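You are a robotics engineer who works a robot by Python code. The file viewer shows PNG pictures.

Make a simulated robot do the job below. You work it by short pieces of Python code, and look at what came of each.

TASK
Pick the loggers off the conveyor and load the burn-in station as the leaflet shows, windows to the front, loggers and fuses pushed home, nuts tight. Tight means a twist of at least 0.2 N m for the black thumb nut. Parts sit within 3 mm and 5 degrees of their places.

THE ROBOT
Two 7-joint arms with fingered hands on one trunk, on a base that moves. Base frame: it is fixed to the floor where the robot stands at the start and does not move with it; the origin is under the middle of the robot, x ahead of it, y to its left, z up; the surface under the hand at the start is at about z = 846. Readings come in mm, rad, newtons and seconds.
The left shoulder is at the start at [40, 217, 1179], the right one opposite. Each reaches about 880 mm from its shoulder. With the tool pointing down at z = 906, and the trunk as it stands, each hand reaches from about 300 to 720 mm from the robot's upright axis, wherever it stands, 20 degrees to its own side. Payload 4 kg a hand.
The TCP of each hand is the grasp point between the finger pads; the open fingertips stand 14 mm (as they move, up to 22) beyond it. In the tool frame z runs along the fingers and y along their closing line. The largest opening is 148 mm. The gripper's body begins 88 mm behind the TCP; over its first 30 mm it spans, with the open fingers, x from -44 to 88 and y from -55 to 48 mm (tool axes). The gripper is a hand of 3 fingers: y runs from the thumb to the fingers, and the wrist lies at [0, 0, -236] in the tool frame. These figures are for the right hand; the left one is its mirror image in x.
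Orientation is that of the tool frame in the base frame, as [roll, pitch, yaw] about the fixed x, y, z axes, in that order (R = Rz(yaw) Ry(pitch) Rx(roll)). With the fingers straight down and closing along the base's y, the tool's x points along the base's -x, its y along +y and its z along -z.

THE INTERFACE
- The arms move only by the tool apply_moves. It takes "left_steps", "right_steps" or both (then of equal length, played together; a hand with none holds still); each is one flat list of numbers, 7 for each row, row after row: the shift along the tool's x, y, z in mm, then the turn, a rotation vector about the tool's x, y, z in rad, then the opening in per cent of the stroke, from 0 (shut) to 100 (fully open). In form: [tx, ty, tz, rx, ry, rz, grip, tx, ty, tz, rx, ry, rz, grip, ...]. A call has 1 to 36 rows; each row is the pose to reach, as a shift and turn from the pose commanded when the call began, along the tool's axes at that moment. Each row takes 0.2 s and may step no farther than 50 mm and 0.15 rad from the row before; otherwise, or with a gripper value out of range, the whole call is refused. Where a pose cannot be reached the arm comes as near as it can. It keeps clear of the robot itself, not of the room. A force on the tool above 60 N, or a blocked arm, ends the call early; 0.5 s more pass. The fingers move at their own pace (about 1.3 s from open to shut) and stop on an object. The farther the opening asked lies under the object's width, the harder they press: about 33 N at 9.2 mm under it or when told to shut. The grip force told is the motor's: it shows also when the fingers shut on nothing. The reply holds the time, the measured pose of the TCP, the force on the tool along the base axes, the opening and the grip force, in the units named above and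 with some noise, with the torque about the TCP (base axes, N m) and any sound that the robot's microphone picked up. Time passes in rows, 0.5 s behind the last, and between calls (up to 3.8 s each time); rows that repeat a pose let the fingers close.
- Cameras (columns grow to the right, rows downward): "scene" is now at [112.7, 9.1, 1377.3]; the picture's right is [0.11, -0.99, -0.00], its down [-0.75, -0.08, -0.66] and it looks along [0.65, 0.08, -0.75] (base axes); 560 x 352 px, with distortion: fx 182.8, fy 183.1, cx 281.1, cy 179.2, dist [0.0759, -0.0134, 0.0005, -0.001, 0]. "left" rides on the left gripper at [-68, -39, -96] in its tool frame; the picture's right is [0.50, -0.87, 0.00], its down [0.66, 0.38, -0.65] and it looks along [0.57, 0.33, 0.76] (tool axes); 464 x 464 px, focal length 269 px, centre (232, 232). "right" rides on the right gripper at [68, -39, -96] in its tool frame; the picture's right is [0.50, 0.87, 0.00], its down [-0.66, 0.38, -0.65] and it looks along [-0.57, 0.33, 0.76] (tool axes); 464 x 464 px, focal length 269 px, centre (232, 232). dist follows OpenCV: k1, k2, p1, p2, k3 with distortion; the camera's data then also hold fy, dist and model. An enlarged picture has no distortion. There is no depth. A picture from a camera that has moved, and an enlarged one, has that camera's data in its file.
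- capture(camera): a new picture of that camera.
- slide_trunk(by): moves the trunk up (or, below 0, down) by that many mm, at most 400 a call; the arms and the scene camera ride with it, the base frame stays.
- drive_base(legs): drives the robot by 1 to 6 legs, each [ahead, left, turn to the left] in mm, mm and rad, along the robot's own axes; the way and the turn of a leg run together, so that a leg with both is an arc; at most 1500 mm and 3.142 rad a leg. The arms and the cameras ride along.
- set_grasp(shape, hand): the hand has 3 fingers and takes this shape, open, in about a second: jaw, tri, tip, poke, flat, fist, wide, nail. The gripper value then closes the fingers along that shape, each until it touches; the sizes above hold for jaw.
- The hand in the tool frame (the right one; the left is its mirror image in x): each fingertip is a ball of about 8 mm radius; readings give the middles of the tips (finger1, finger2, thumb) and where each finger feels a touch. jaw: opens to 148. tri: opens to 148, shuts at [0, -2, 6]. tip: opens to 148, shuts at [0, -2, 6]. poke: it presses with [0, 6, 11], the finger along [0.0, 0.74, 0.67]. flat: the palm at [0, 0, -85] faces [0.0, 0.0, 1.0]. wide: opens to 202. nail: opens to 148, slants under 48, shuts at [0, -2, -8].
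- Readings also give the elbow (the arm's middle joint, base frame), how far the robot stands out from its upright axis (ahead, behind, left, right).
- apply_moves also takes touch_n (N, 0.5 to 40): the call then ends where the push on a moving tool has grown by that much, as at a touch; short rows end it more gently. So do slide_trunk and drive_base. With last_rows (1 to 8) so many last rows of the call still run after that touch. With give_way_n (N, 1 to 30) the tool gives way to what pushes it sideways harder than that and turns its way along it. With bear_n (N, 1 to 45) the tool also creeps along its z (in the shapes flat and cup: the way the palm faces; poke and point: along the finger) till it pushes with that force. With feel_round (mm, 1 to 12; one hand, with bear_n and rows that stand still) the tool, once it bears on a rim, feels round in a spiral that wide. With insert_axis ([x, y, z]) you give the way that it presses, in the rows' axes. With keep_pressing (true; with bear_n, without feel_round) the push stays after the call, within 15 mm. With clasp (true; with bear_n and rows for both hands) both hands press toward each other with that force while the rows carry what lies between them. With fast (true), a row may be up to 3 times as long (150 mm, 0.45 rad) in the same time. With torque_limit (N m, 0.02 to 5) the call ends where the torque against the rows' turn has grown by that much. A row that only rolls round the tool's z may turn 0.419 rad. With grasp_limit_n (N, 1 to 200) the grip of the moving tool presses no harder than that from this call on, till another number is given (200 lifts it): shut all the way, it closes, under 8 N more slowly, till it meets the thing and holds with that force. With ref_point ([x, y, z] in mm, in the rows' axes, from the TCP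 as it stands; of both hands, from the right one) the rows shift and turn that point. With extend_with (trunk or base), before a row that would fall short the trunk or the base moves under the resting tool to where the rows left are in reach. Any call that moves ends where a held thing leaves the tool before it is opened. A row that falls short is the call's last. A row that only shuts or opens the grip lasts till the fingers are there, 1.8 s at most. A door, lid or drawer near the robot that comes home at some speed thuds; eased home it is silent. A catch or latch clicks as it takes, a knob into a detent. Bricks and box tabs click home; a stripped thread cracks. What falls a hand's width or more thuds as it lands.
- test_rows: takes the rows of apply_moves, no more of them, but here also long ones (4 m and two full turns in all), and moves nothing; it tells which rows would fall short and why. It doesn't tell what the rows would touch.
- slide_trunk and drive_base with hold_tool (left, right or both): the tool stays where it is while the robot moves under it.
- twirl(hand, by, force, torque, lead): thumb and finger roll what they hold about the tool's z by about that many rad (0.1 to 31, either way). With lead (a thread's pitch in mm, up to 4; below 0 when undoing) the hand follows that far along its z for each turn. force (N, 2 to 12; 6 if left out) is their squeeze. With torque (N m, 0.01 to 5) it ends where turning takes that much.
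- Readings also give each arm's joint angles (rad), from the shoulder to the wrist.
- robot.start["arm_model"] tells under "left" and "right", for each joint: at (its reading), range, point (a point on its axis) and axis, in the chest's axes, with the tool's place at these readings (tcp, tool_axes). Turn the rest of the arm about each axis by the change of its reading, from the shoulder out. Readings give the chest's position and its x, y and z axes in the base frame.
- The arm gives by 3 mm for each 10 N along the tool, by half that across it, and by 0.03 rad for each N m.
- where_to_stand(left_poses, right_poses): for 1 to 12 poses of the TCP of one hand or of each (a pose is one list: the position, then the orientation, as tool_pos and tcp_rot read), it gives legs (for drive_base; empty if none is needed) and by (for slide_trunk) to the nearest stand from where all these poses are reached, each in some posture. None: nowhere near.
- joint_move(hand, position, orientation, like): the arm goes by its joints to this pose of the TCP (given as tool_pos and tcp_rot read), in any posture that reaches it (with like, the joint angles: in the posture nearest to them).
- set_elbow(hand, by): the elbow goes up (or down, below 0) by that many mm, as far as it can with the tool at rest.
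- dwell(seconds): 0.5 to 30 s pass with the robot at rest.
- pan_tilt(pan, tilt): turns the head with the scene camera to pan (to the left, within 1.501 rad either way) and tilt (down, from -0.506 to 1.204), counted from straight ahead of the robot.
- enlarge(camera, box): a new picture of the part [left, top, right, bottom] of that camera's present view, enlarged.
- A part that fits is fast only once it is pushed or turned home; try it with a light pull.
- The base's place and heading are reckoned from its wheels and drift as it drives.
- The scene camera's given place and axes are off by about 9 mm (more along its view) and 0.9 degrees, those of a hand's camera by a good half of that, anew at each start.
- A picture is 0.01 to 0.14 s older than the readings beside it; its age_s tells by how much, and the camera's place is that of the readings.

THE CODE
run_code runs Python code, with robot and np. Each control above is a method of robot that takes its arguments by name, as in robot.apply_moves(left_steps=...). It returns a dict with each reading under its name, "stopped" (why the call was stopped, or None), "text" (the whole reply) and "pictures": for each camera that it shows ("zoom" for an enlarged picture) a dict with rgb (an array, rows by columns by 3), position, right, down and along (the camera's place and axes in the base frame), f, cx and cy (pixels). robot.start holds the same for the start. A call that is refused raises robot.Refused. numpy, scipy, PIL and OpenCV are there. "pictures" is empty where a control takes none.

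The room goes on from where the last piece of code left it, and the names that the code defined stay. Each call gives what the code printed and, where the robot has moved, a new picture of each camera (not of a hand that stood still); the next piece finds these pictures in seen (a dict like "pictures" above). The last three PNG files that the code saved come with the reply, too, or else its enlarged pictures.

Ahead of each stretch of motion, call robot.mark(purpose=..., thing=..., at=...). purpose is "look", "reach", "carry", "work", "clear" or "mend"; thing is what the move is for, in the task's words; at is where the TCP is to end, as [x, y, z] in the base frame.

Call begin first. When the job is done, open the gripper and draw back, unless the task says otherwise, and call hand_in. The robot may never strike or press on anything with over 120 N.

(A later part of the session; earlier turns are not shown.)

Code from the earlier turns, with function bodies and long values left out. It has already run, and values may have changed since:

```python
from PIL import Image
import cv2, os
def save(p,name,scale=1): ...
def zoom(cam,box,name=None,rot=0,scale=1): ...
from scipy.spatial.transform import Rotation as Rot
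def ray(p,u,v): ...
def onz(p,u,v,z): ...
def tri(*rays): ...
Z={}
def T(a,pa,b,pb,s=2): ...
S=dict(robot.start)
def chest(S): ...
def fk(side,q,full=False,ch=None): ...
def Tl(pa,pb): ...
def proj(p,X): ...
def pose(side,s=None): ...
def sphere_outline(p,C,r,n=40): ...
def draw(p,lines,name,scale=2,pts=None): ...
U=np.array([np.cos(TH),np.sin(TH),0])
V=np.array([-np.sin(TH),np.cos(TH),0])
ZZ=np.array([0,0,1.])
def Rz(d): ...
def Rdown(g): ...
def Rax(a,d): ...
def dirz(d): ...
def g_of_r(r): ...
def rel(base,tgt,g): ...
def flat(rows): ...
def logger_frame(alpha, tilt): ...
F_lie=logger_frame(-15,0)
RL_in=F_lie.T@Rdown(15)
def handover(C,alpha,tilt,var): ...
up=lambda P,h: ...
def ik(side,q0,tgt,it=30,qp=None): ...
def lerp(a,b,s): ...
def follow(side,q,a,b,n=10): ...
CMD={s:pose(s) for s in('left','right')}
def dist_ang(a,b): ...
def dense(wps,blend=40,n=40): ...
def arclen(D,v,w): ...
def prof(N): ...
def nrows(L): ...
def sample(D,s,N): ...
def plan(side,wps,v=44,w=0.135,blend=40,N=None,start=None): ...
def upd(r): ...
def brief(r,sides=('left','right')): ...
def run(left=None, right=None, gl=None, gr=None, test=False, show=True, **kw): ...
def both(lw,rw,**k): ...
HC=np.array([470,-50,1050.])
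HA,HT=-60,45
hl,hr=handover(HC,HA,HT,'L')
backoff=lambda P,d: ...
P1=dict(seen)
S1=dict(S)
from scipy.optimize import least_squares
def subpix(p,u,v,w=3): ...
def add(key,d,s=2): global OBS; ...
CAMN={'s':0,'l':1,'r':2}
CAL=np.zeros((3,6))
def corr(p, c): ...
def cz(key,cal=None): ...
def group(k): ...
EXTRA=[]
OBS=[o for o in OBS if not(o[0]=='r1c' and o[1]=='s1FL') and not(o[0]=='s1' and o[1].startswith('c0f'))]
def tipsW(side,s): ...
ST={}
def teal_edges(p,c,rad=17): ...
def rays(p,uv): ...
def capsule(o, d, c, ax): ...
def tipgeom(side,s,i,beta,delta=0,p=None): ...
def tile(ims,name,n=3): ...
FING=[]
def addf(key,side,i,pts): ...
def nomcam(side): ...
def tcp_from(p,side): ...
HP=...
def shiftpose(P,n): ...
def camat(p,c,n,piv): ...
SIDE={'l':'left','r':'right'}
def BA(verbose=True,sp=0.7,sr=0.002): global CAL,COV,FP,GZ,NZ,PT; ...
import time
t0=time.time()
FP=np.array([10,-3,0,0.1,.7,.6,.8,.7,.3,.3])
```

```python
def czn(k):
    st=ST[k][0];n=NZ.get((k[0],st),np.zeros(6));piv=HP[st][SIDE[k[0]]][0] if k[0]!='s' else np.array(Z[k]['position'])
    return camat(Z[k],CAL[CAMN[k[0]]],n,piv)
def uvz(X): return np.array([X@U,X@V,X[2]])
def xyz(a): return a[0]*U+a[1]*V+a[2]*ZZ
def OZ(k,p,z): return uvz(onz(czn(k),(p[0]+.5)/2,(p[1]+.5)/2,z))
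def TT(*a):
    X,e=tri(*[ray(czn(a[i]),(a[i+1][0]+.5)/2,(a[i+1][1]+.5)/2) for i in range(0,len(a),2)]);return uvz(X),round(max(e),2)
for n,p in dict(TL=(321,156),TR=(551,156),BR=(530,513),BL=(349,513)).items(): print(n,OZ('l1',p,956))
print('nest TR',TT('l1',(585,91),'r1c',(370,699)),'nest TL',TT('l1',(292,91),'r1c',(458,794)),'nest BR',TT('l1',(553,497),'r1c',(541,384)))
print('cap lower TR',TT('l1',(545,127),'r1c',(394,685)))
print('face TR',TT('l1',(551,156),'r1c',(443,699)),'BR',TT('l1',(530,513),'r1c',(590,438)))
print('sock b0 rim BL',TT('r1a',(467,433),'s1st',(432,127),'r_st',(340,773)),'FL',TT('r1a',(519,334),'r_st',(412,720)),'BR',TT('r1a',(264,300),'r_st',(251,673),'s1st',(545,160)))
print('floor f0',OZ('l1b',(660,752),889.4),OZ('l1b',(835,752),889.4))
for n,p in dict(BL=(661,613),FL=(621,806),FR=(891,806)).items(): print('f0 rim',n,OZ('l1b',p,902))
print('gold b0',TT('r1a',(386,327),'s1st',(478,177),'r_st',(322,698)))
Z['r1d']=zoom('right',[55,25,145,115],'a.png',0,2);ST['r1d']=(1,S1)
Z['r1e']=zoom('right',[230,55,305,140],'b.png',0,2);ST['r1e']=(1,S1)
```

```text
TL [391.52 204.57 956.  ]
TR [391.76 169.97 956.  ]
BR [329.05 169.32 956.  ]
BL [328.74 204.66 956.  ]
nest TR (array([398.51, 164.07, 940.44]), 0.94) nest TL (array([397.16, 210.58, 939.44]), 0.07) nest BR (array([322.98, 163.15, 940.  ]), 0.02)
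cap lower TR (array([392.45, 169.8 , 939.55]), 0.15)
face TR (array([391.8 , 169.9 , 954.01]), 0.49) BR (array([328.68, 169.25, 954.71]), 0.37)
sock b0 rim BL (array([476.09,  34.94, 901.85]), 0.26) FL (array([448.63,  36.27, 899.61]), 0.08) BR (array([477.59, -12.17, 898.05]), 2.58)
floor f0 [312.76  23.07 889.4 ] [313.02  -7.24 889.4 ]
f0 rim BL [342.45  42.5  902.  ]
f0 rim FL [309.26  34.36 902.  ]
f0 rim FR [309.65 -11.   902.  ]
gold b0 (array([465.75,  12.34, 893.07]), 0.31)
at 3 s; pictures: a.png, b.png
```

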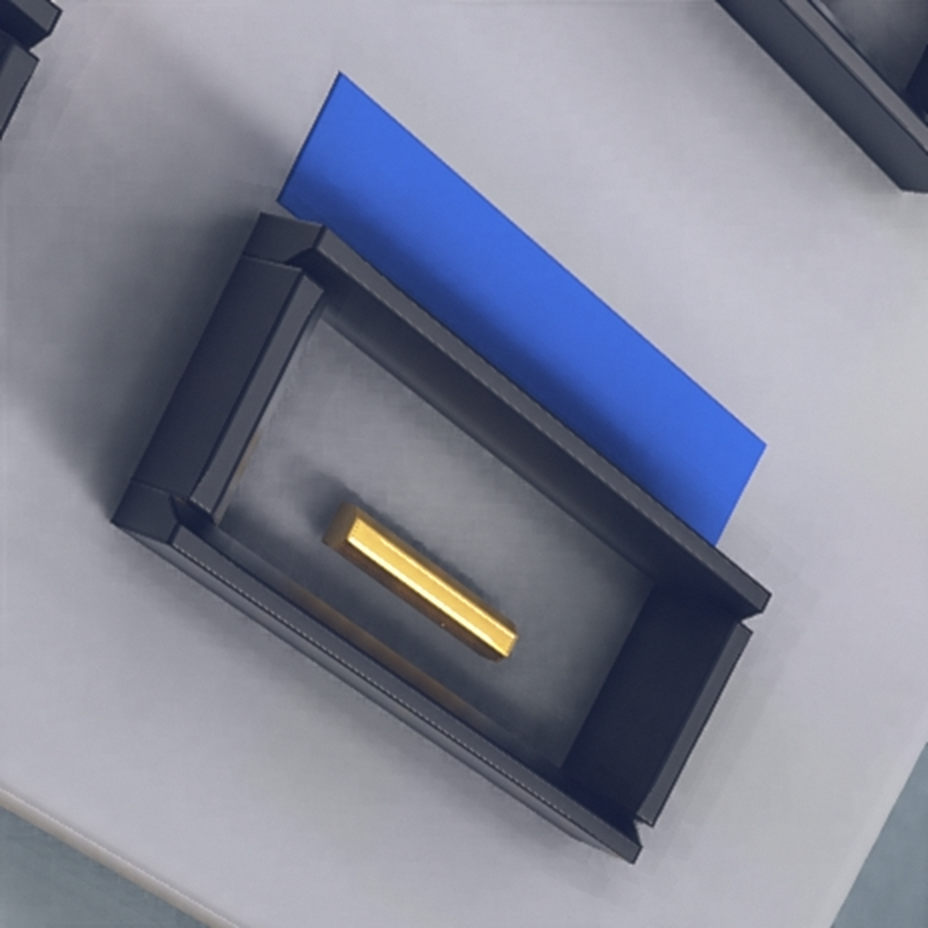

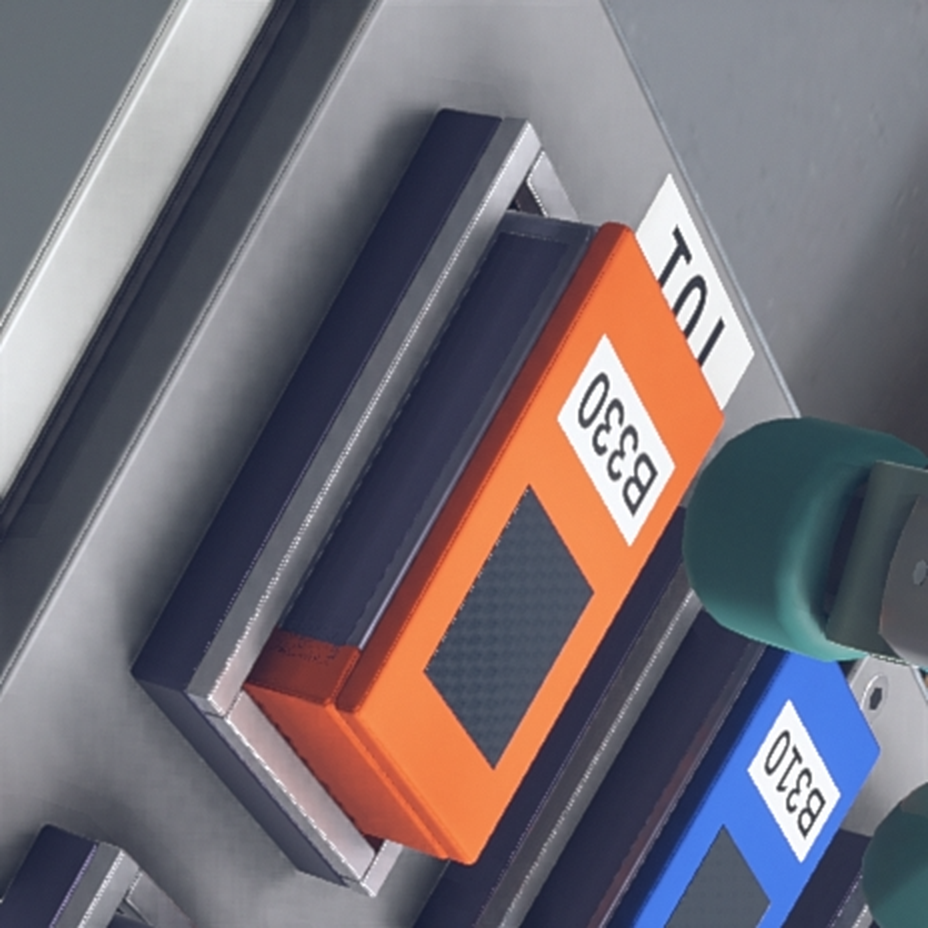

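```python
CMD['left']=(shiftpose(HP[1]['left'],NZ[('l',1)])[0],CMD['left'][1])
CMD['right']=(np.mean([shiftpose(HP[1]['right'],NZ[('r',1)])[0],pose('right')[0]],0),CMD['right'][1])
RLP=Rdown(15.2)
def mark(purpose,thing,P): robot.mark(purpose=purpose,thing=thing,at=[float(x) for x in P[0]])
grasp=(xyz([360.3-16.5,187.1,955.3]),RLP)
mark('reach','orange logger',grasp)
Lp=plan('left',[grasp],v=20)
r=run(Lp+[grasp],None,[g_of_r(36)]*len(Lp)+[0],grasp_limit_n=15)
print(r['text'])
```

```text
t 5.6 stopped: None
  left [379.9  92.8 955.1] err [-0.61  1.06 -0.2 ] [ 0.18  0.11 -0.15] F [-0.2, -0.6, 0.1] T [0.01, 0.01, 0.0] op 37.6 gf 8.7 tips [[-26.0, 14.8, 5.7], [18.5, 11.1, 5.9], [-0.6, -29.1, 5.9]]
  + left_touch : [[-21.9, 7.6, 6.7], [11.7, 7.4, 5.6], [-3.6, -22.6, 5.9]]
  + left joints allow a turn about the tool's z of : [2.967, -3.84]
time_s: 5.6
left_tool_pos: [379.9, 92.8, 955.1]
left_tcp_rot: [3.138, -0.001, -2.879]
left_ft_force: [-0.2, -0.6, 0.1]
left_ft_torque: [0.01, 0.01, 0.0]
left_opening: 37.6
left_gripper_force: 8.7
left_shape: jaw
left_fingertips: [[-26.0, 14.8, 5.7], [18.5, 11.1, 5.9], [-0.6, -29.1, 5.9]]
left_touch: [[-21.9, 7.6, 6.7], [11.7, 7.4, 5.6], [-3.6, -22.6, 5.9]]
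left_joint angles: [1.613, 0.518, -1.578, 2.187, -2.145, 1.901, -0.251]
left_elbow: [372.9, 371.1, 1195.3]
right_tool_pos: [495.9, -141.2, 1113.8]
right_tcp_rot: [2.429, -0.362, -3.007]
right_ft_force: [0.6, 0.4, -0.6]
right_ft_torque: [0.02, -0.01, -0.05]
right_opening: 42.5
right_gripper_force: 0.0
right_shape: jaw
right_fingertips: [[24.3, 15.2, 5.6], [-24.8, 14.1, 5.5], [0.3, -28.2, 6.0]]
right_joint angles: [1.559, 0.656, -1.187, 1.321, -1.644, 2.166, 1.676]
right_elbow: [347.7, -418.5, 1187.5]
left joints allow a turn about the tool's z of: [2.967, -3.84]
trunk travel left (down, up): [-350.0, 156.0]
robot x, y, heading: [-0.7, 1.0, 0.001]
stands out: [634.0, 276.0, 430.0, 496.0]
chest position: [6.0, -0.7, 1180.7]
chest axes: [[1.0, 0.0, -0.0049], [0.0, 1.0, 0.0005], [0.0049, -0.0005, 1.0]]
head pan, tilt: [0.113, 0.846]
at 6 s; pictures: scene, left
```

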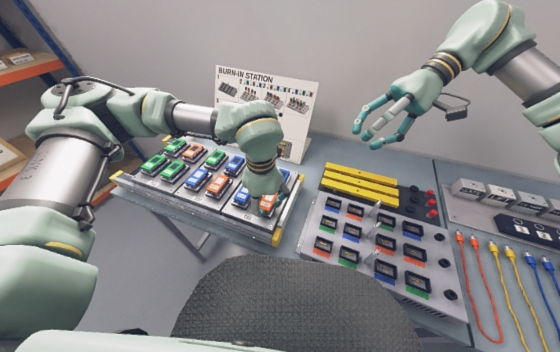

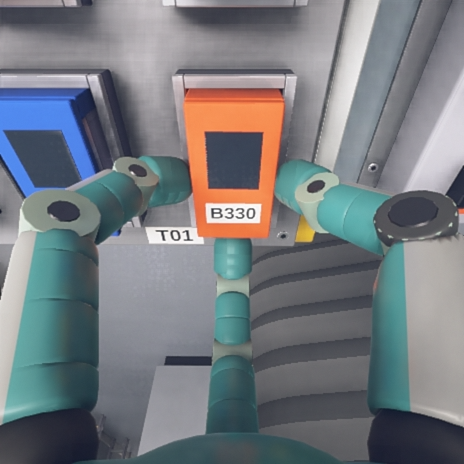

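```python
za=zoom('left',[140,70,330,290]);Sa=dict(S)
lift=up(grasp,35)
mark('carry','orange logger',lift)
r=run(plan('left',[lift],v=18),None,0)
zb=zoom('left',[140,70,330,290])
tile([za['rgb'],zb['rgb']],'a.png',2)
```

```text
t 6.7 stopped: None
  left [380.   91.7 989.9] err [-0.51 -0.04 -0.4 ] [ 0.18  0.11 -0.15] F [-0.1, -0.6, -0.1] T [0.0, 0.02, 0.0] op 36.8 gf 13.2 tips [[-22.6, 14.4, 4.1], [16.9, 10.8, 5.0], [0.4, -26.8, 5.0]]
  + left_touch : [[-19.7, 8.8, 5.2], [11.3, 6.7, 5.4], [-3.0, -22.1, 5.2]]
  + left joints allow a turn about the tool's z of : [2.793, -3.84]
at 7 s; pictures: scene, left, a.png
```

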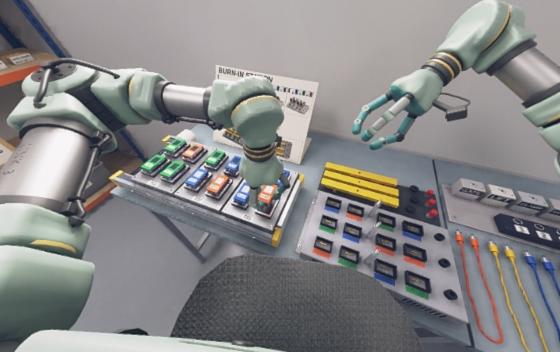

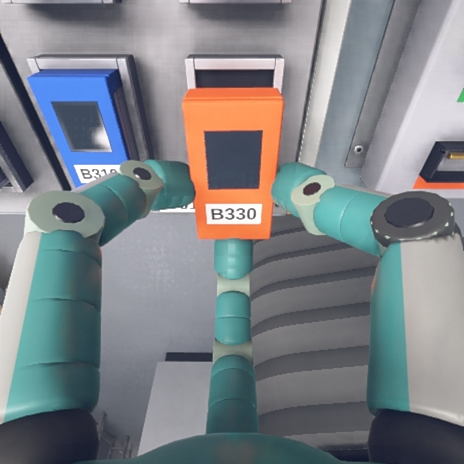

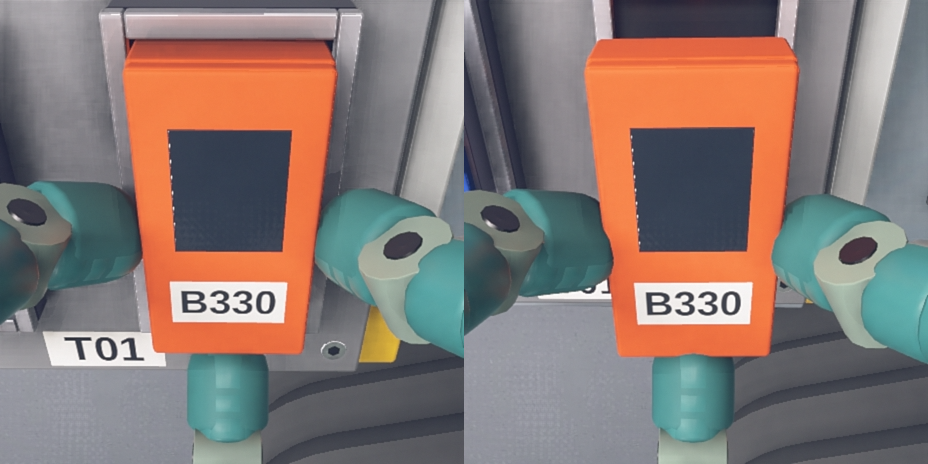

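```python
from scipy.ndimage import map_coordinates
for n,p in dict(TL=(370,416),TR=(507,416),BR=(504,470),BL=(372,470)).items(): print(n,OZ('l1',p,956.2)-[360.3,187.1,0])
for n in('TL','TR','BR','BL'): print(n,uvz(PT['c0f'+n])-[360.3,187.1,0])
def rect(w,l0,l1,n=0): 
    c=np.array([[w,l0,n],[w,l1,n],[-w,l1,n],[-w,l0,n]],float);return [(c[i],c[(i+1)%4]) for i in range(4)]
def samples(segs,step=2.0,trim=1.5):
    P=[];Tn=[]
    for a,b in segs:
        a=np.array(a,float);b=np.array(b,float);L=np.linalg.norm(b-a);t=(b-a)/L
        for s in np.linspace(trim,L-trim,max(2,int(L/step))): P.append(a+t*s);Tn.append(t)
    return np.array(P),np.array(Tn)
def find_edges(p,X,Tn,rng,ming=6):
    uv=proj(p,X);t=proj(p,X+Tn*.2)-uv;t/=np.linalg.norm(t,axis=1)[:,None]+1e-9;n=np.c_[-t[:,1],t[:,0]]
    if 'f32' not in p: p['f32']=cv2.GaussianBlur(p['rgb'].astype(np.float32),(0,0),0.7)
    img=p['f32'];s=np.arange(-rng,rng+.01,.25)
    v=0
    for o in(-1,0,1):
        xy=uv[:,None,:]+s[None,:,None]*n[:,None,:]+o*t[:,None,:]-.5
        v=v+np.stack([map_coordinates(img[...,j],[xy[...,1],xy[...,0]],order=1,mode='nearest') for j in range(3)],-1)/3
    g=np.linalg.norm(v[:,4:]-v[:,:-4],axis=2);sm=s[2:-2]
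    gw=g*np.exp(-.5*(sm/(rng*.9))**2);i=gw.argmax(1);off=np.zeros(len(X))
    for j in range(len(X)):
        a,b=max(0,i[j]-5),min(len(sm),i[j]+6);w=np.maximum(g[j,a:b]-.5*g[j,i[j]],0)+1e-9;off[j]=(w*sm[a:b]).sum()/w.sum()
    h,w_=img.shape[:2]
    ok=(g[np.arange(len(X)),i]>ming)&(uv[:,0]>3)&(uv[:,1]>3)&(uv[:,0]<w_-3)&(uv[:,1]<h-3)&(i>0)&(i<len(sm)-1)
    return uv+off[:,None]*n,n,ok
def fitpose(views,c0,F0,sig=(3,3,3,.05,.05,.05),rngs=(14,8,4,2.5),show=None):
    # views: list of (picture,(points,tangents)); pose prior sig in the object's axes
    sig=np.array(sig,float);x=np.zeros(6);dt=np.linalg.det(F0)
    def P(x): return c0+F0@x[:3],F0@Rot.from_rotvec(x[3:]).as_matrix()
    for rng in rngs:
        c,F=P(x);E=[find_edges(p,c+m[0]@F.T,m[1]@F.T,rng) for p,m in views]
        def res(x):
            c,F=P(x)
            return np.concatenate([(((proj(p,c+m[0]@F.T)-e[0])*e[1]).sum(1)[e[2]])/max(.5,rng/5) for (p,m),e in zip(views,E)]+[x/sig])
        s=least_squares(res,x,loss='cauchy',f_scale=1.0,x_scale=sig);x=s.x
    r=s.fun[:-6]*.5;c,F=P(x);q=(float(np.median(np.abs(r)).round(2)),int((np.abs(r)<.8).sum()),sum(len(m[0]) for p,m in views))
    if show:
        ims=[]
        for (p,m),e in zip(views,E):
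            im=cv2.resize(p['rgb'],None,fx=1.5,fy=1.5,interpolation=cv2.INTER_CUBIC)
            for a in proj(p,c+m[0]@F.T): cv2.circle(im,tuple(((a*1.5-.5)*16).astype(int).tolist()),20,(255,0,255),-1,cv2.LINE_AA,4)
            ims.append(im)
        tile(ims,show,len(ims))
    return c,F,q
def cc(p,cam): return corr(p,CAL[CAMN[cam[0]]])
def rv(Ra,Rb): return np.degrees(Rot.from_matrix(Ra@Rb.T).as_rotvec())
M_FACE=samples(rect(10.5,-3.2,21.0)+rect(12.4,-21.5,-11.0),1.5)
for z in(za,zb):
    p=cc(z,'l');t,R=tcp_from(z,'left')
    F0=R@RL_in.T;c0=t+F0@np.array([0,16.5,1])
    c,F,q=fitpose([(p,M_FACE)],c0,F0,show='a.png');print(q,'in hand',F0.T@(c-t),rv(F0.T@F,np.eye(3)),uvz(c))
```

```text
TL [-10.93  12.34 956.2 ]
TR [-10.73 -12.37 956.2 ]
BR [-21.72 -12.29 956.2 ]
BL [-21.93  12.55 956.2 ]
TL [ 20.9   10.84 956.16]
TR [ 21.06 -10.27 956.14]
BR [ -3.04 -10.46 956.29]
BL [ -3.29  10.44 956.29]
(0.18, 78, 106) in hand [ 0.52 19.1   2.54] [ 0.91  0.38 -0.27] [362.45 187.41 958.06]
(0.18, 77, 106) in hand [ 0.49 19.45  3.  ] [-0.74  0.28 -1.  ] [363.17 187.45 992.75]
at 7 s; pictures: a.png
```

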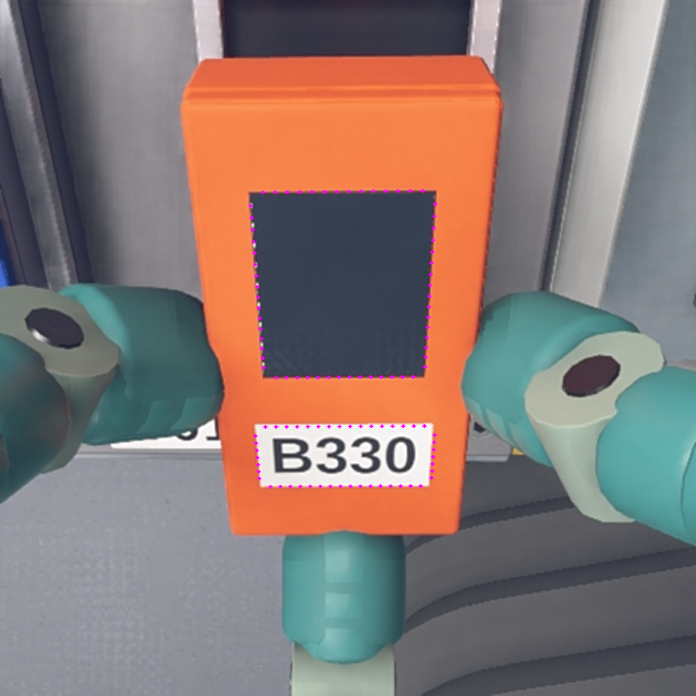

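```python
p=cc(za,'l');print(tcp_from(za,'left')[0],Sa['left_tool_pos'],fk('left',Sa['left_joint angles'],ch=chest(Sa))[0]+[5.35,-.3,-3])
print(tcp_from(zb,'left')[0],S['left_tool_pos'],fk('left',S['left_joint angles'],ch=chest(S))[0]+[5.35,-.3,-3])
for n,q in dict(wTL=(168,129),wTR=(291,130),wBR=(283,252),wBL=(176,251),lTL=(170,281),lTR=(286,282),lBR=(284,322),lBL=(172,321),TL=(124,68),TR=(336,69),BR=(304,353),BL=(153,352)).items():
    print(n,uvz(onz(p,q[0]+.5,q[1]+.5,956.2))-[360.3,187.1,0])
def tealmask(p,uv):
    hsv=cv2.cvtColor(p['rgb'],cv2.COLOR_RGB2HSV);return hsv
M_WIN=samples(rect(10.5,-3.2,21.0),1.0)
for nm,p,t in(('l1',czn('l1'),None),('za',cc(za,'l'),None)):
    c,F,q=fitpose([(p,M_WIN)],xyz([360.8,187.1,956.2]),Rz(0.2)@F_lie,sig=(3,3,3,.003,.003,.05));print(nm,q,uvz(c),rv(F,F_lie))
    for seg in rect(12.4,-21.8,-10.8)+rect(17.5,-31.5,31.5):
        m=samples([seg],1.0);e=find_edges(p,c+m[0]@F.T,m[1]@F.T,5)
        X=np.array([F.T@(onz(p,a,b,c[2])-c) for a,b in e[0][e[2]]]);print('  ',seg[0][:2],seg[1][:2],np.median(X,0)[:2])
```

```text
[380.02  91.67 955.59] [379.9, 92.8, 955.1] [380.79  92.24 954.93]
[380.4   91.63 989.8 ] [380.0, 91.7, 989.9] [379.71  92.38 989.32]
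wTL [ 22.38  11.02 956.2 ]
wTR [ 22.36 -10.26 956.2 ]
wBR [ -2.33 -10.65 956.2 ]
wBL [ -2.28  10.94 956.2 ]
lTL [ -9.67  12.59 956.2 ]
lTR [ -9.7  -11.81 956.2 ]
lBR [-20.58 -12.18 956.2 ]
lBL [-20.54  12.8  956.2 ]
TL [ 32.21  17.52 956.2 ]
TR [ 32.28 -16.72 956.2 ]
BR [-29.9  -17.53 956.2 ]
BL [-29.96  17.79 956.2 ]
l1 (0.08, 90, 90) [361.13 187.21 958.42] [-0.03 -0.11  0.37]
   [ 12.4 -21.8] [ 12.4 -10.8] [ 12.35 -16.28]
   [ 12.4 -10.8] [-12.4 -10.8] [ -0.01 -10.39]
   [-12.4 -10.8] [-12.4 -21.8] [-12.23 -16.28]
   [-12.4 -21.8] [ 12.4 -21.8] [ -0.01 -21.38]
   [ 17.5 -31.5] [17.5 31.5] [17.29  0.02]
   [17.5 31.5] [-17.5  31.5] [-0.01 32.04]
   [-17.5  31.5] [-17.5 -31.5] [-17.01   0.03]
   [-17.5 -31.5] [ 17.5 -31.5] [ -0.01 -30.79]
za (0.09, 84, 90) [362.55 187.45 958.28] [-0.17 -0.72  0.12]
   [ 12.4 -21.8] [ 12.4 -10.8] [ 12.19 -16.12]
   [ 12.4 -10.8] [-12.4 -10.8] [  0.   -10.42]
   [-12.4 -10.8] [-12.4 -21.8] [-12.09 -16.1 ]
   [-12.4 -21.8] [ 12.4 -21.8] [  0.   -21.22]
   [ 17.5 -31.5] [17.5 31.5] [17.16  0.05]
   [17.5 31.5] [-17.5  31.5] [-0.   31.47]
   [-17.5  31.5] [-17.5 -31.5] [-16.92  -0.87]
   [-17.5 -31.5] [ 17.5 -31.5] [  0.   -30.49]
at 7 s; pictures: none, as the robot has not moved
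```

```python
M_WIN=samples(rect(10.55,-3.6,20.7),1.2);M_FACE=samples(rect(10.55,-3.6,20.7)+rect(12.27,-21.8,-10.9),1.2)
def snap(tag,cam,box,name=None,scale=2):
    z=zoom(cam,box,name,0,scale);Z[tag]=z;ST[tag]=(STN,dict(S));return z
STN=1
def station():
    global STN
    STN+=1;HP[STN]={s:tcp_from(robot.capture(camera=s)['pictures'][s],s) for s in('left','right')}
pre=backoff(hr,45)
Lp,Rp=both([hl],[pre]);run(Lp,Rp,0,None,test=True)
mark('carry','orange logger',hl)
r=run(Lp,Rp,0,None)
```

```text
every row is in reach
t 10.0 stopped: None
  left [ 459.2  -31.9 1044.3] err [-0.55  0.34 -0.75] [-0.02 -0.05  0.22] F [-0.2, 0.2, -0.8] T [0.02, 0.01, 0.01] op 37.1 gf 15.2 tips [[-22.8, 13.0, 4.9], [16.6, 9.4, 3.8], [-0.1, -26.2, 5.5]]
  right [ 499.2  -92.2 1101.7] err [0.36 0.75 0.08] [-0.04 -0.14  0.06] F [-1.1, 0.7, 1.0] T [-0.02, -0.01, -0.03] op 42.5 gf 0.1 tips [[24.3, 15.2, 5.6], [-24.8, 14.1, 5.5], [0.3, -28.2, 6.0]]
  + left_touch : [[-21.6, 8.5, 5.9], [11.9, 7.5, 4.0], [-2.1, -22.4, 5.6]]
  + left joints allow a turn about the tool's z of : [3.665, -4.363]
  + right joints allow a turn about the tool's z of : [1.222, -4.712]
at 10 s; pictures: scene, right, left
```

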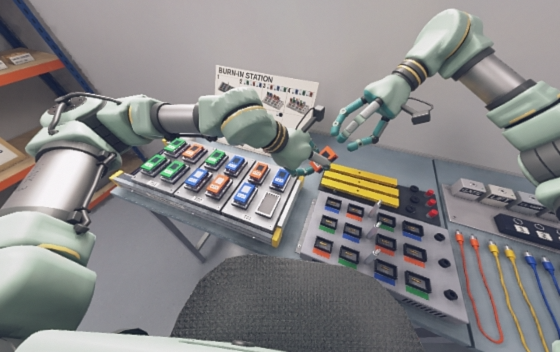

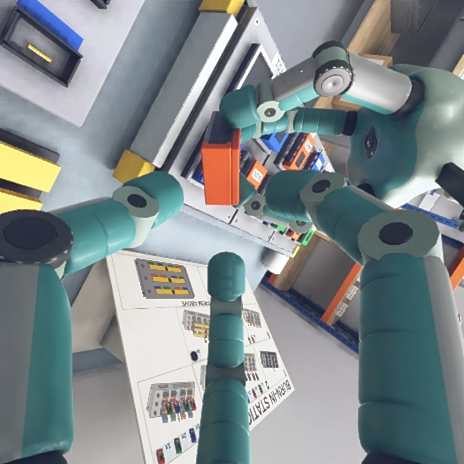

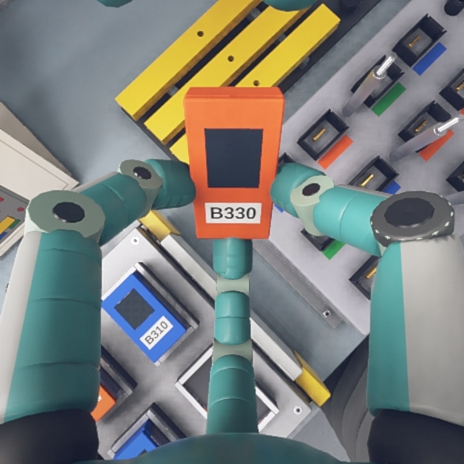

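```python
station()
snap('r2','right',[170,70,310,230],'a.png');snap('s2','scene',[290,120,360,190],'b.png');snap('l2','left',[140,70,330,290])
snap('l2b','left',[300,0,464,200],'c.png');snap('l2c','left',[100,0,330,130]);snap('l2d','left',[90,220,330,440]);snap('r2b','right',[0,0,130,130])
```

```text
at 10 s; pictures: a.png, b.png, c.png
```

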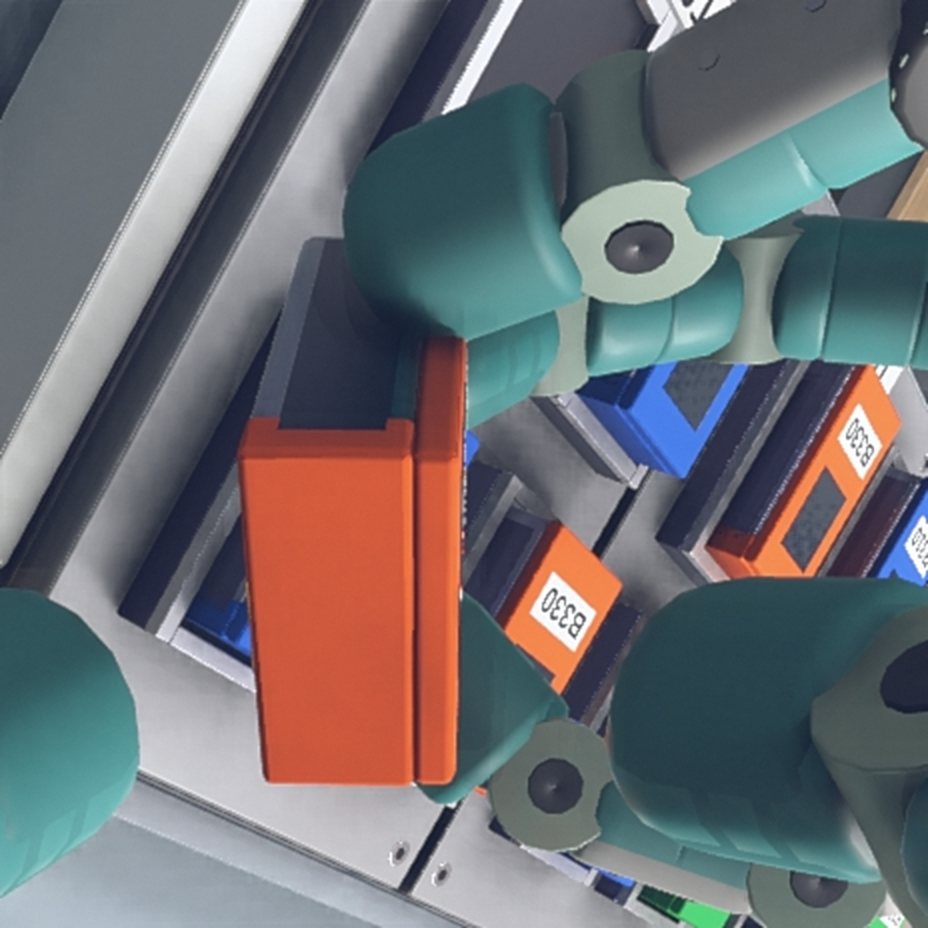

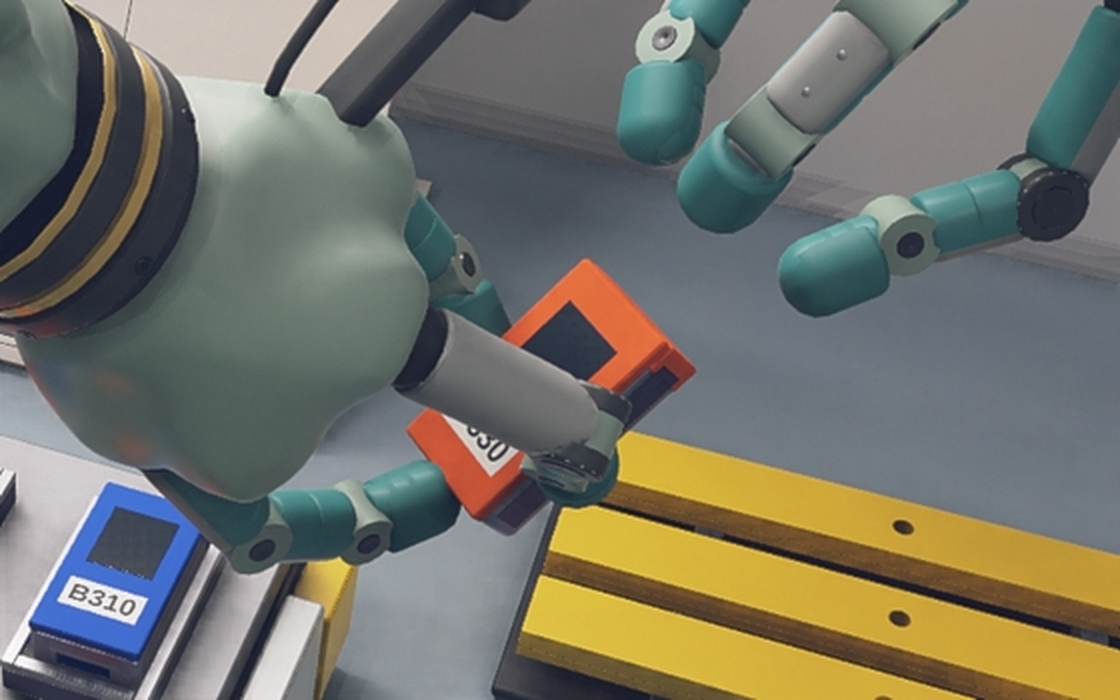

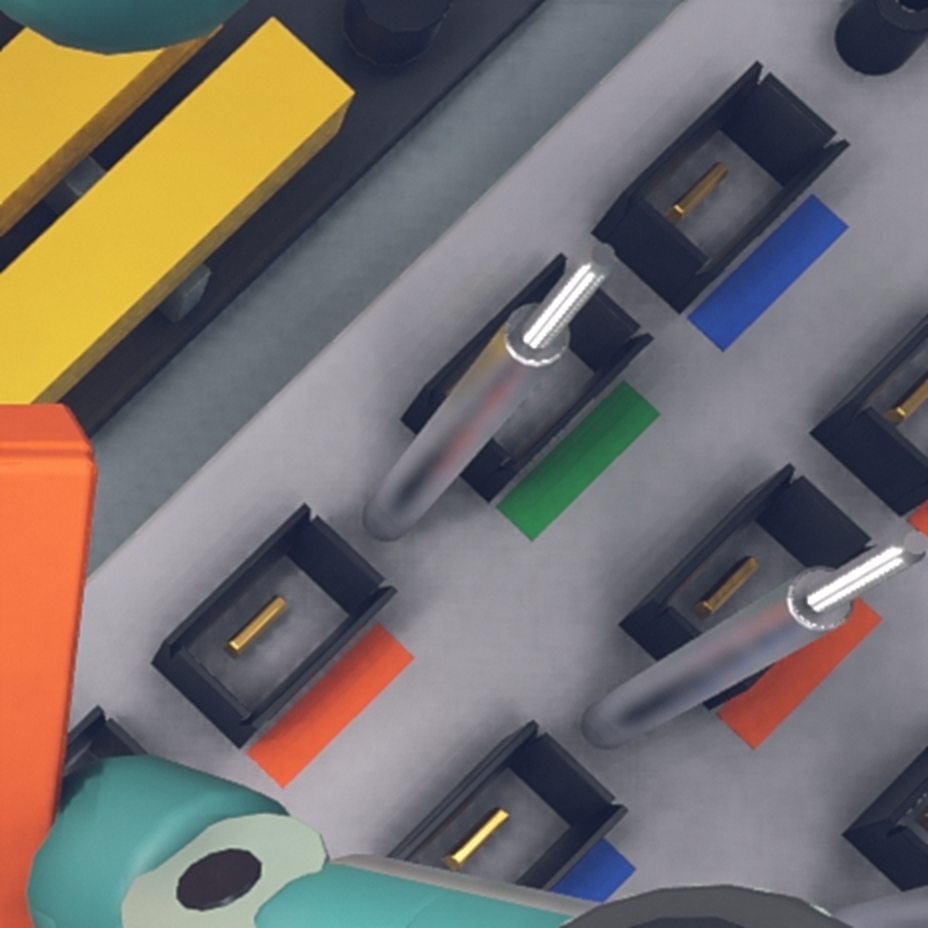

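```python
save(Z['l2c'],'a.png',2);save(Z['l2d'],'b.png',2);save(Z['r2b'],'c.png',2)
```

```text
at 10 s; pictures: a.png, b.png, c.png
```

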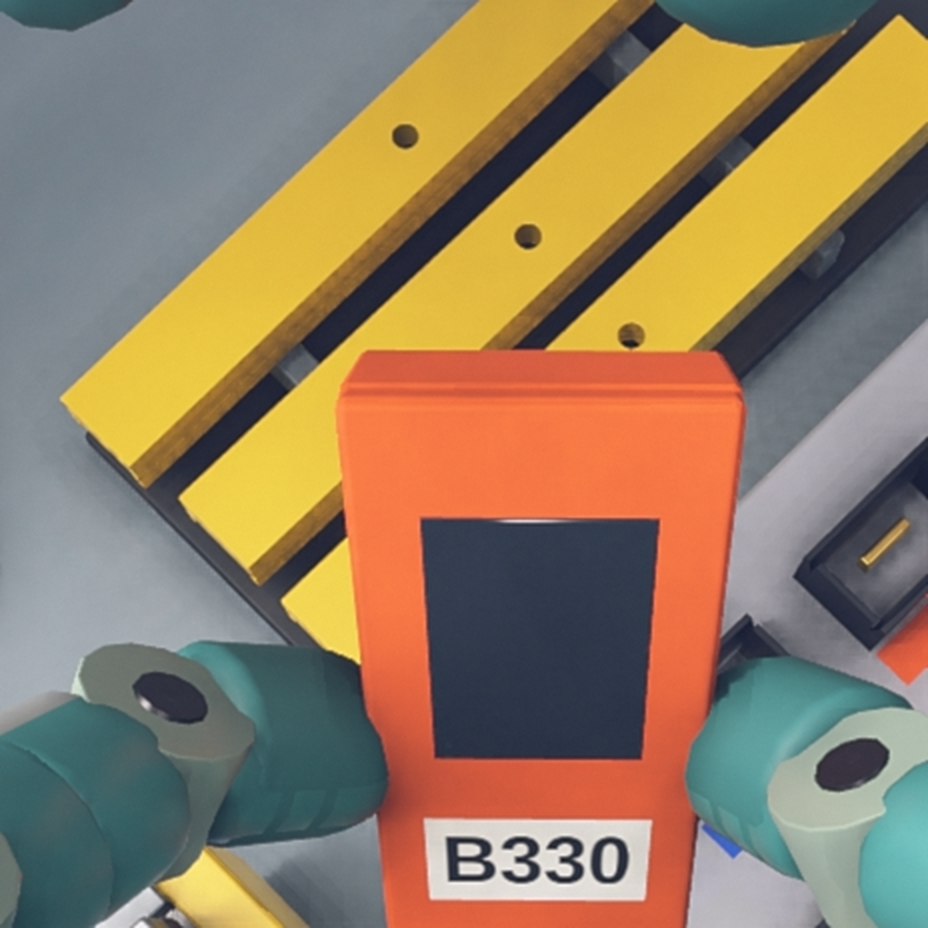

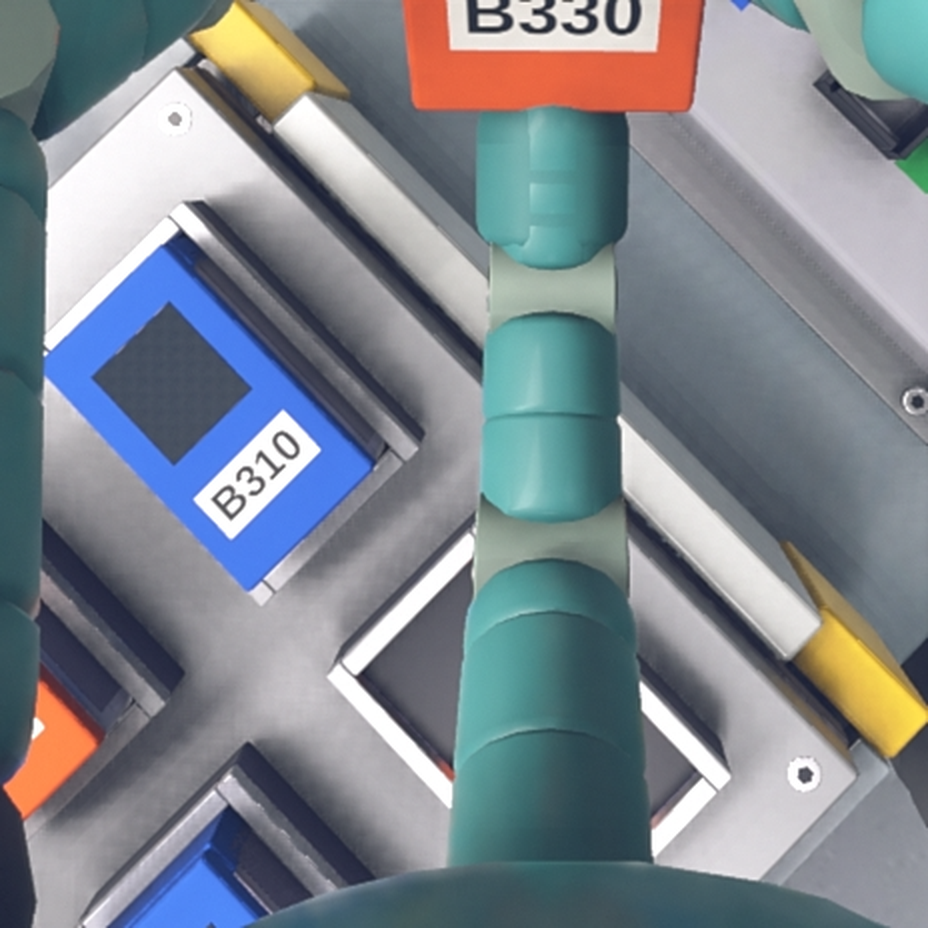

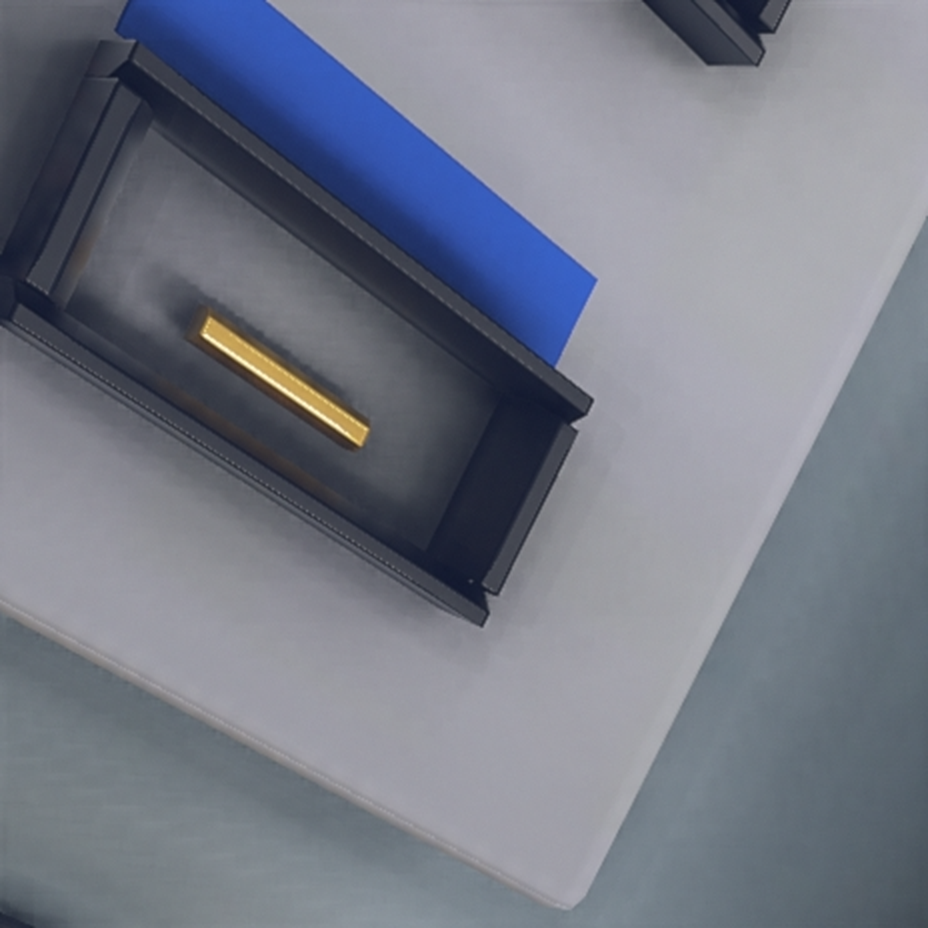

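```python
add('l2b',dict(b1L=(283,788),b1R=(413,657),b2L=(532,540),b2R=(661,412),b3L=(723,351),b3R=(848,227),m2L=(754,748),m2R=(881,620),m1R=(636,869),studb=(603,256),studm=(914,545)))
add('l2c',dict(hole3=(405,136),hole2=(527,237),hole1=(630,335),b1L=(909,683),hTL=(421,519),hTR=(659,519)))
add('s2',dict(hTL=(569,300),hTR=(615,352),hole3=(903,527),hole2=(899,619)))
add('l2d',dict(s1BR=(176,119),s1FR=(805,775),flF=(917,402),c0bTL=(93,377),c0bTR=(170,302),c0bBR=(253,387),c0bBL=(174,465)))
add('r2b',dict(b0L=(597,280)));add('r2',dict(s1BL=(400,853),s2BR=(442,874)))
OBS=[o for o in OBS if not(o[0]=='l_cv' and o[1]=='c0bBR')]
addf('s2','right',1,[(624,85),(617,125),(624,152),(652,165),(682,160),(698,138),(704,95)])
addf('s2','right',0,[(712,133),(686,162),(678,190),(688,217),(720,233),(750,224),(780,192)])
addf('s2','right',2,[(830,227),(797,243),(779,270),(783,298),(810,316),(840,313),(878,297)])
FP=FP.copy();t0=time.time();BA(sp=0.8);print(time.time()-t0)
for k in('b0L','b0R','b3L','b3R','m0L','f0L','c0fBL','c0fBR','c0fTL','c0fTR','studb','s1FR','s1BR','s1FL','hTL','hTR'): X=PT[k];print(k,X,uvz(X))
```

```text
[[-7.76  1.72  0.17 -0.17 -0.15 -0.47]
 [-0.68  3.5  -1.47 -0.24 -0.17 -0.46]
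 [ 3.15 -1.33  1.01  0.21  0.03  0.14]]
[[0.94 0.82 1.3  0.08 0.09 0.07]
 [0.28 0.36 0.57 0.09 0.09 0.09]
 [0.28 0.34 0.55 0.09 0.09 0.08]]
{'deck': 888.86, 'fl': 850.62, 'hole': 874.41, 'nut': 863.74, 'pallet': 925.97, 'stud': 972.18, 'win': 955.8} fp [10.27 -4.83  0.12  0.24  0.66  0.54  0.88  0.58  0.3   0.3 ]
('l', 0) [-0.45 -0.42  0.41  0.12 -0.04 -0.15]
('l', 1) [ 0.69 -1.31 -0.37 -0.12  0.08  0.07]
('l', 2) [ 1.12 -1.11  0.58 -0.   -0.01  0.03]
('r', 0) [ 0.54 -0.39 -0.88 -0.04 -0.05 -0.03]
('r', 1) [-1.8   1.85 -0.26 -0.01  0.06  0.02]
('r', 2) [-0.41  2.79  0.48  0.06 -0.01 -0.  ]
('s', 0) [-0.03  0.01  0.07  0.01 -0.   -0.01]
('s', 1) [ 0.03  0.   -0.06 -0.01  0.    0.01]
('s', 2) [-0.   -0.   -0.01  0.    0.    0.  ]
l1 rms 0.2 []; l1b rms 0.19 []; l2b rms 0.27 []; l2c rms 0.27 []; l2d rms 0.43 []; l_cv rms 0.46 [('c0fTR', [0.4, -1.3])]; r1a rms 0.21 []; r1b rms 0.52 [('c0bBR', [-1.4, -1.0])]; r1c rms 0.43 []; r2 rms 0.11 []; r2b rms 0.05 []; r_st rms 0.2 []; r_tr rms 0.22 []; s1 rms 0.24 []; s1st rms 0.32 []; s1st2 rms 0.33 []; s2 rms 0.24 []; s_cv rms 0.44 [('c0bBR', [1.4, 0.6])]; s_st rms 0.08 []; 
[('l1', 0, 0.56), ('l1', 2, 0.42), ('l1', 1, 0.27), ('r1b', 2, 0.42), ('r1b', 0, 0.35), ('r1b', 1, 0.21), ('s1r', 1, 0.39), ('s1r', 0, 0.61), ('s1r', 2, 0.6), ('r1c', 1, 0.43), ('r1c', 2, 0.58), ('r1c', 0, 0.38), ('l0', 0, 1.02), ('l0', 2, 1.2), ('l0', 1, 0.63), ('r0', 2, 0.24), ('r0', 0, 0.51), ('r0', 1, 0.27), ('s2', 1, 0.47), ('s2', 0, 0.39), ('s2', 2, 0.59)]
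44.313889265060425
b0L [428.71 -79.47 888.85] [434.67  34.19 888.85]
b0R [ 417.87 -121.84  888.93] [435.17  -9.53 888.93]
b3L [ 373.88 -287.67  888.79] [ 435.6  -181.1   888.79]
b3R [ 362.67 -329.88  888.86] [ 435.69 -224.78  888.86]
m0L [361.14 -61.67 888.8 ] [364.79  33.9  888.8 ]
f0L [293.78 -44.21 888.81] [295.21  33.33 888.81]
c0fBL [395.73  98.48 955.89] [356.76 197.55 955.89]
c0fBR [390.56  78.18 955.89] [357.02 176.6  955.89]
c0fTL [419.24  92.57 955.76] [381.   197.92 955.76]
c0fTR [413.92  72.1  955.73] [381.16 176.78 955.73]
studb [ 422.32 -212.08  972.24] [462.82 -95.54 972.24]
s1FR [333.65  71.15 926.01] [303.87 155.09 926.01]
s1BR [533.69  18.24 925.92] [510.79 155.74 925.92]
s1FL [369.06 206.45 925.95] [303.05 294.93 925.95]
hTL [ 485.11  -51.98 1073.67] [ 482.03   75.35 1073.67]
hTR [ 466.26  -62.82 1074.09] [ 466.63   60.   1074.09]
at 10 s; pictures: none, as the robot has not moved
```

```python
def box_model(T=22.0,r=0.3,part='hand'):
    w=17.5-r;t=31.6-r;b=-31.3+r;f=-r;k=-T+r
    if part=='hand': # seen from the right narrow side before the grasp
        return samples([((-w,t,k),(w,t,k)),((w,t,k),(w,t,f)),((w,t,f),(-w,t,f)),((-w,t,k),(-w,b,k)),((-w,b,k),(-w,b,k+5)),((-17.5,31.6-.5,k),(-17.5,31.6-.5,f))],1.2)
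FH=logger_frame(HA,HT)
def left_inhand(z,show=None):
    p=cc(z,'l');t,R=tcp_from(z,'left');F0=R@RL_in.T;c0=t+F0@np.array([0.5,19.5,2.5])
    c,F,q=fitpose([(p,M_WIN)],c0,F0,rngs=(14,7,3))
    c,F,q=fitpose([(p,M_FACE)],c,F,rngs=(2.5,2),show=show);print('left sees',q,'in hand',F0.T@(c-t),rv(F0.T@F,np.eye(3)),'world',c)
    return c,F
cL,FL_=left_inhand(Z['l2'],'b.png')
for T_ in(21,22,23):
    cR,FR_,q=fitpose([(cc(Z['r2'],'r'),box_model(T_))],cL,FL_,sig=(3,3,3,.02,.02,.01),rngs=(16,10,6,3,2.5),show='a.png' if T_==22 else None)
    print(T_,q,cR,FH.T@(cR-cL),rv(FH.T@FR_,np.eye(3)))
print(rv(FH.T@FL_,np.eye(3)), FH.T@(cL-HC))
```

```text
left sees (0.12, 132, 132) in hand [ 0.6  20.53  3.28] [-1.64  0.05 -0.1 ] world [ 466.3   -42.04 1062.45]
21 (0.12, 74, 145) [ 465.32  -46.06 1063.44] [-2.86  2.82 -1.41] [-2.25 -2.87 -0.44]
22 (0.07, 82, 145) [ 465.89  -45.02 1063.19] [-1.84  2.21 -1.15] [-2.24 -0.35 -0.42]
23 (0.46, 38, 147) [ 465.73  -44.37 1062.47] [-1.65  1.24 -1.21] [ 2.37  1.03 -0.47]
[-1.42  0.07 -0.2 ] [ 0.77  2.62 14.99]
at 10 s; pictures: b.png, a.png
```

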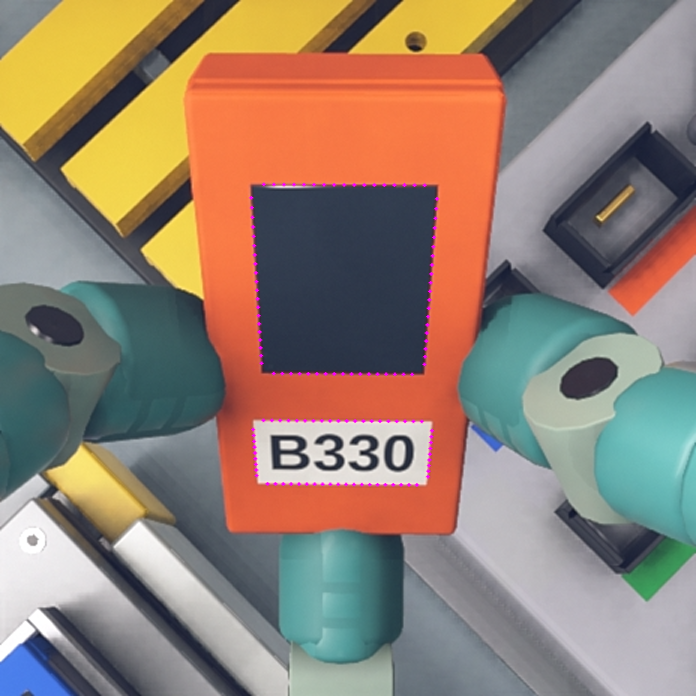

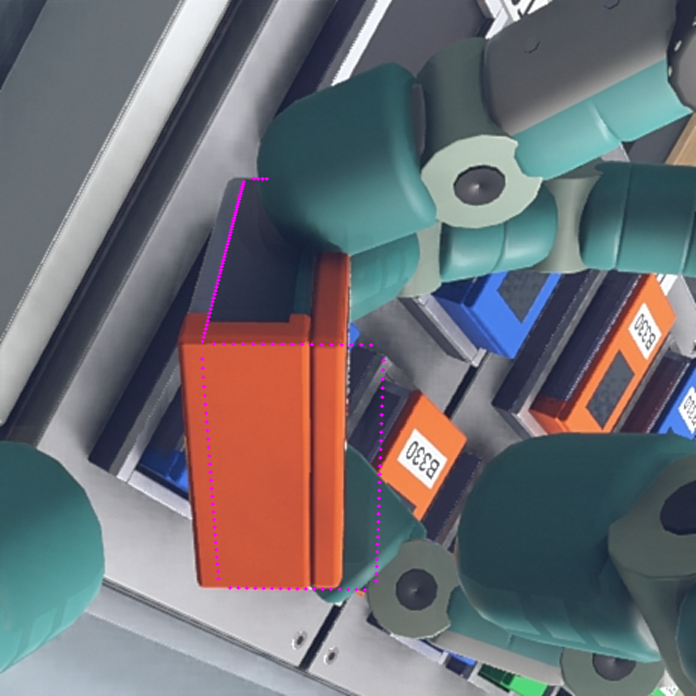

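```python
def pnp(p,Xm,uv,c0,F0,sig=(10,10,10,.02,.02,.02)):
    sig=np.array(sig,float);P=lambda x:(c0+F0@x[:3],F0@Rot.from_rotvec(x[3:]).as_matrix())
    def res(x):
        c,F=P(x);return np.r_[(proj(p,c+np.array(Xm)@F.T)-uv).ravel(),x/sig]
    s=least_squares(res,np.zeros(6));return *P(s.x),s.fun[:-6]
p=cc(Z['r2'],'r')
for T_ in(20,21,22):
    c,F,e=pnp(p,[(-17.4,31.5,-T_),(-17.4,31.5,0),(17.4,31.5,-T_),(17.4,31.5,0),(-17.4,-31.2,-T_)],np.array([(241,456),(462,456),(264,784),(455,784),(309,238)])/2+.25,cL,FL_)
    cR,FR_,q=fitpose([(p,box_model(T_))],c,F,sig=(3,3,3,.02,.02,.01),rngs=(4,3,2.5),show='a.png' if T_==21 else None)
    print(T_,e.round(1),q,cR,FH.T@(cR-cL),rv(FH.T@FR_,np.eye(3)))
```

```text
20 [-1.5 -0.6  0.9  1.4 -0.2 -1.9  1.4  0.5 -0.6  0.4] (0.35, 104, 143) [ 467.37  -48.28 1060.34] [-2.19  2.71 -5.69] [-2.53 -0.47 -0.46]
21 [-3.7  0.   2.9  2.3 -2.  -3.4  3.3 -0.5 -0.5  1.2] (0.26, 129, 145) [ 469.2   -43.72 1056.94] [ 1.68 -1.84 -5.95] [-1.43 -0.39  2.41]
22 [-5.7  0.7  4.8  3.3 -3.6 -4.9  5.2 -1.6 -0.5  2.1] (0.19, 120, 145) [ 466.75  -38.86 1053.02] [ 1.98 -8.45 -4.88] [-3.1  0.  -1.8]
at 10 s; pictures: a.png
```

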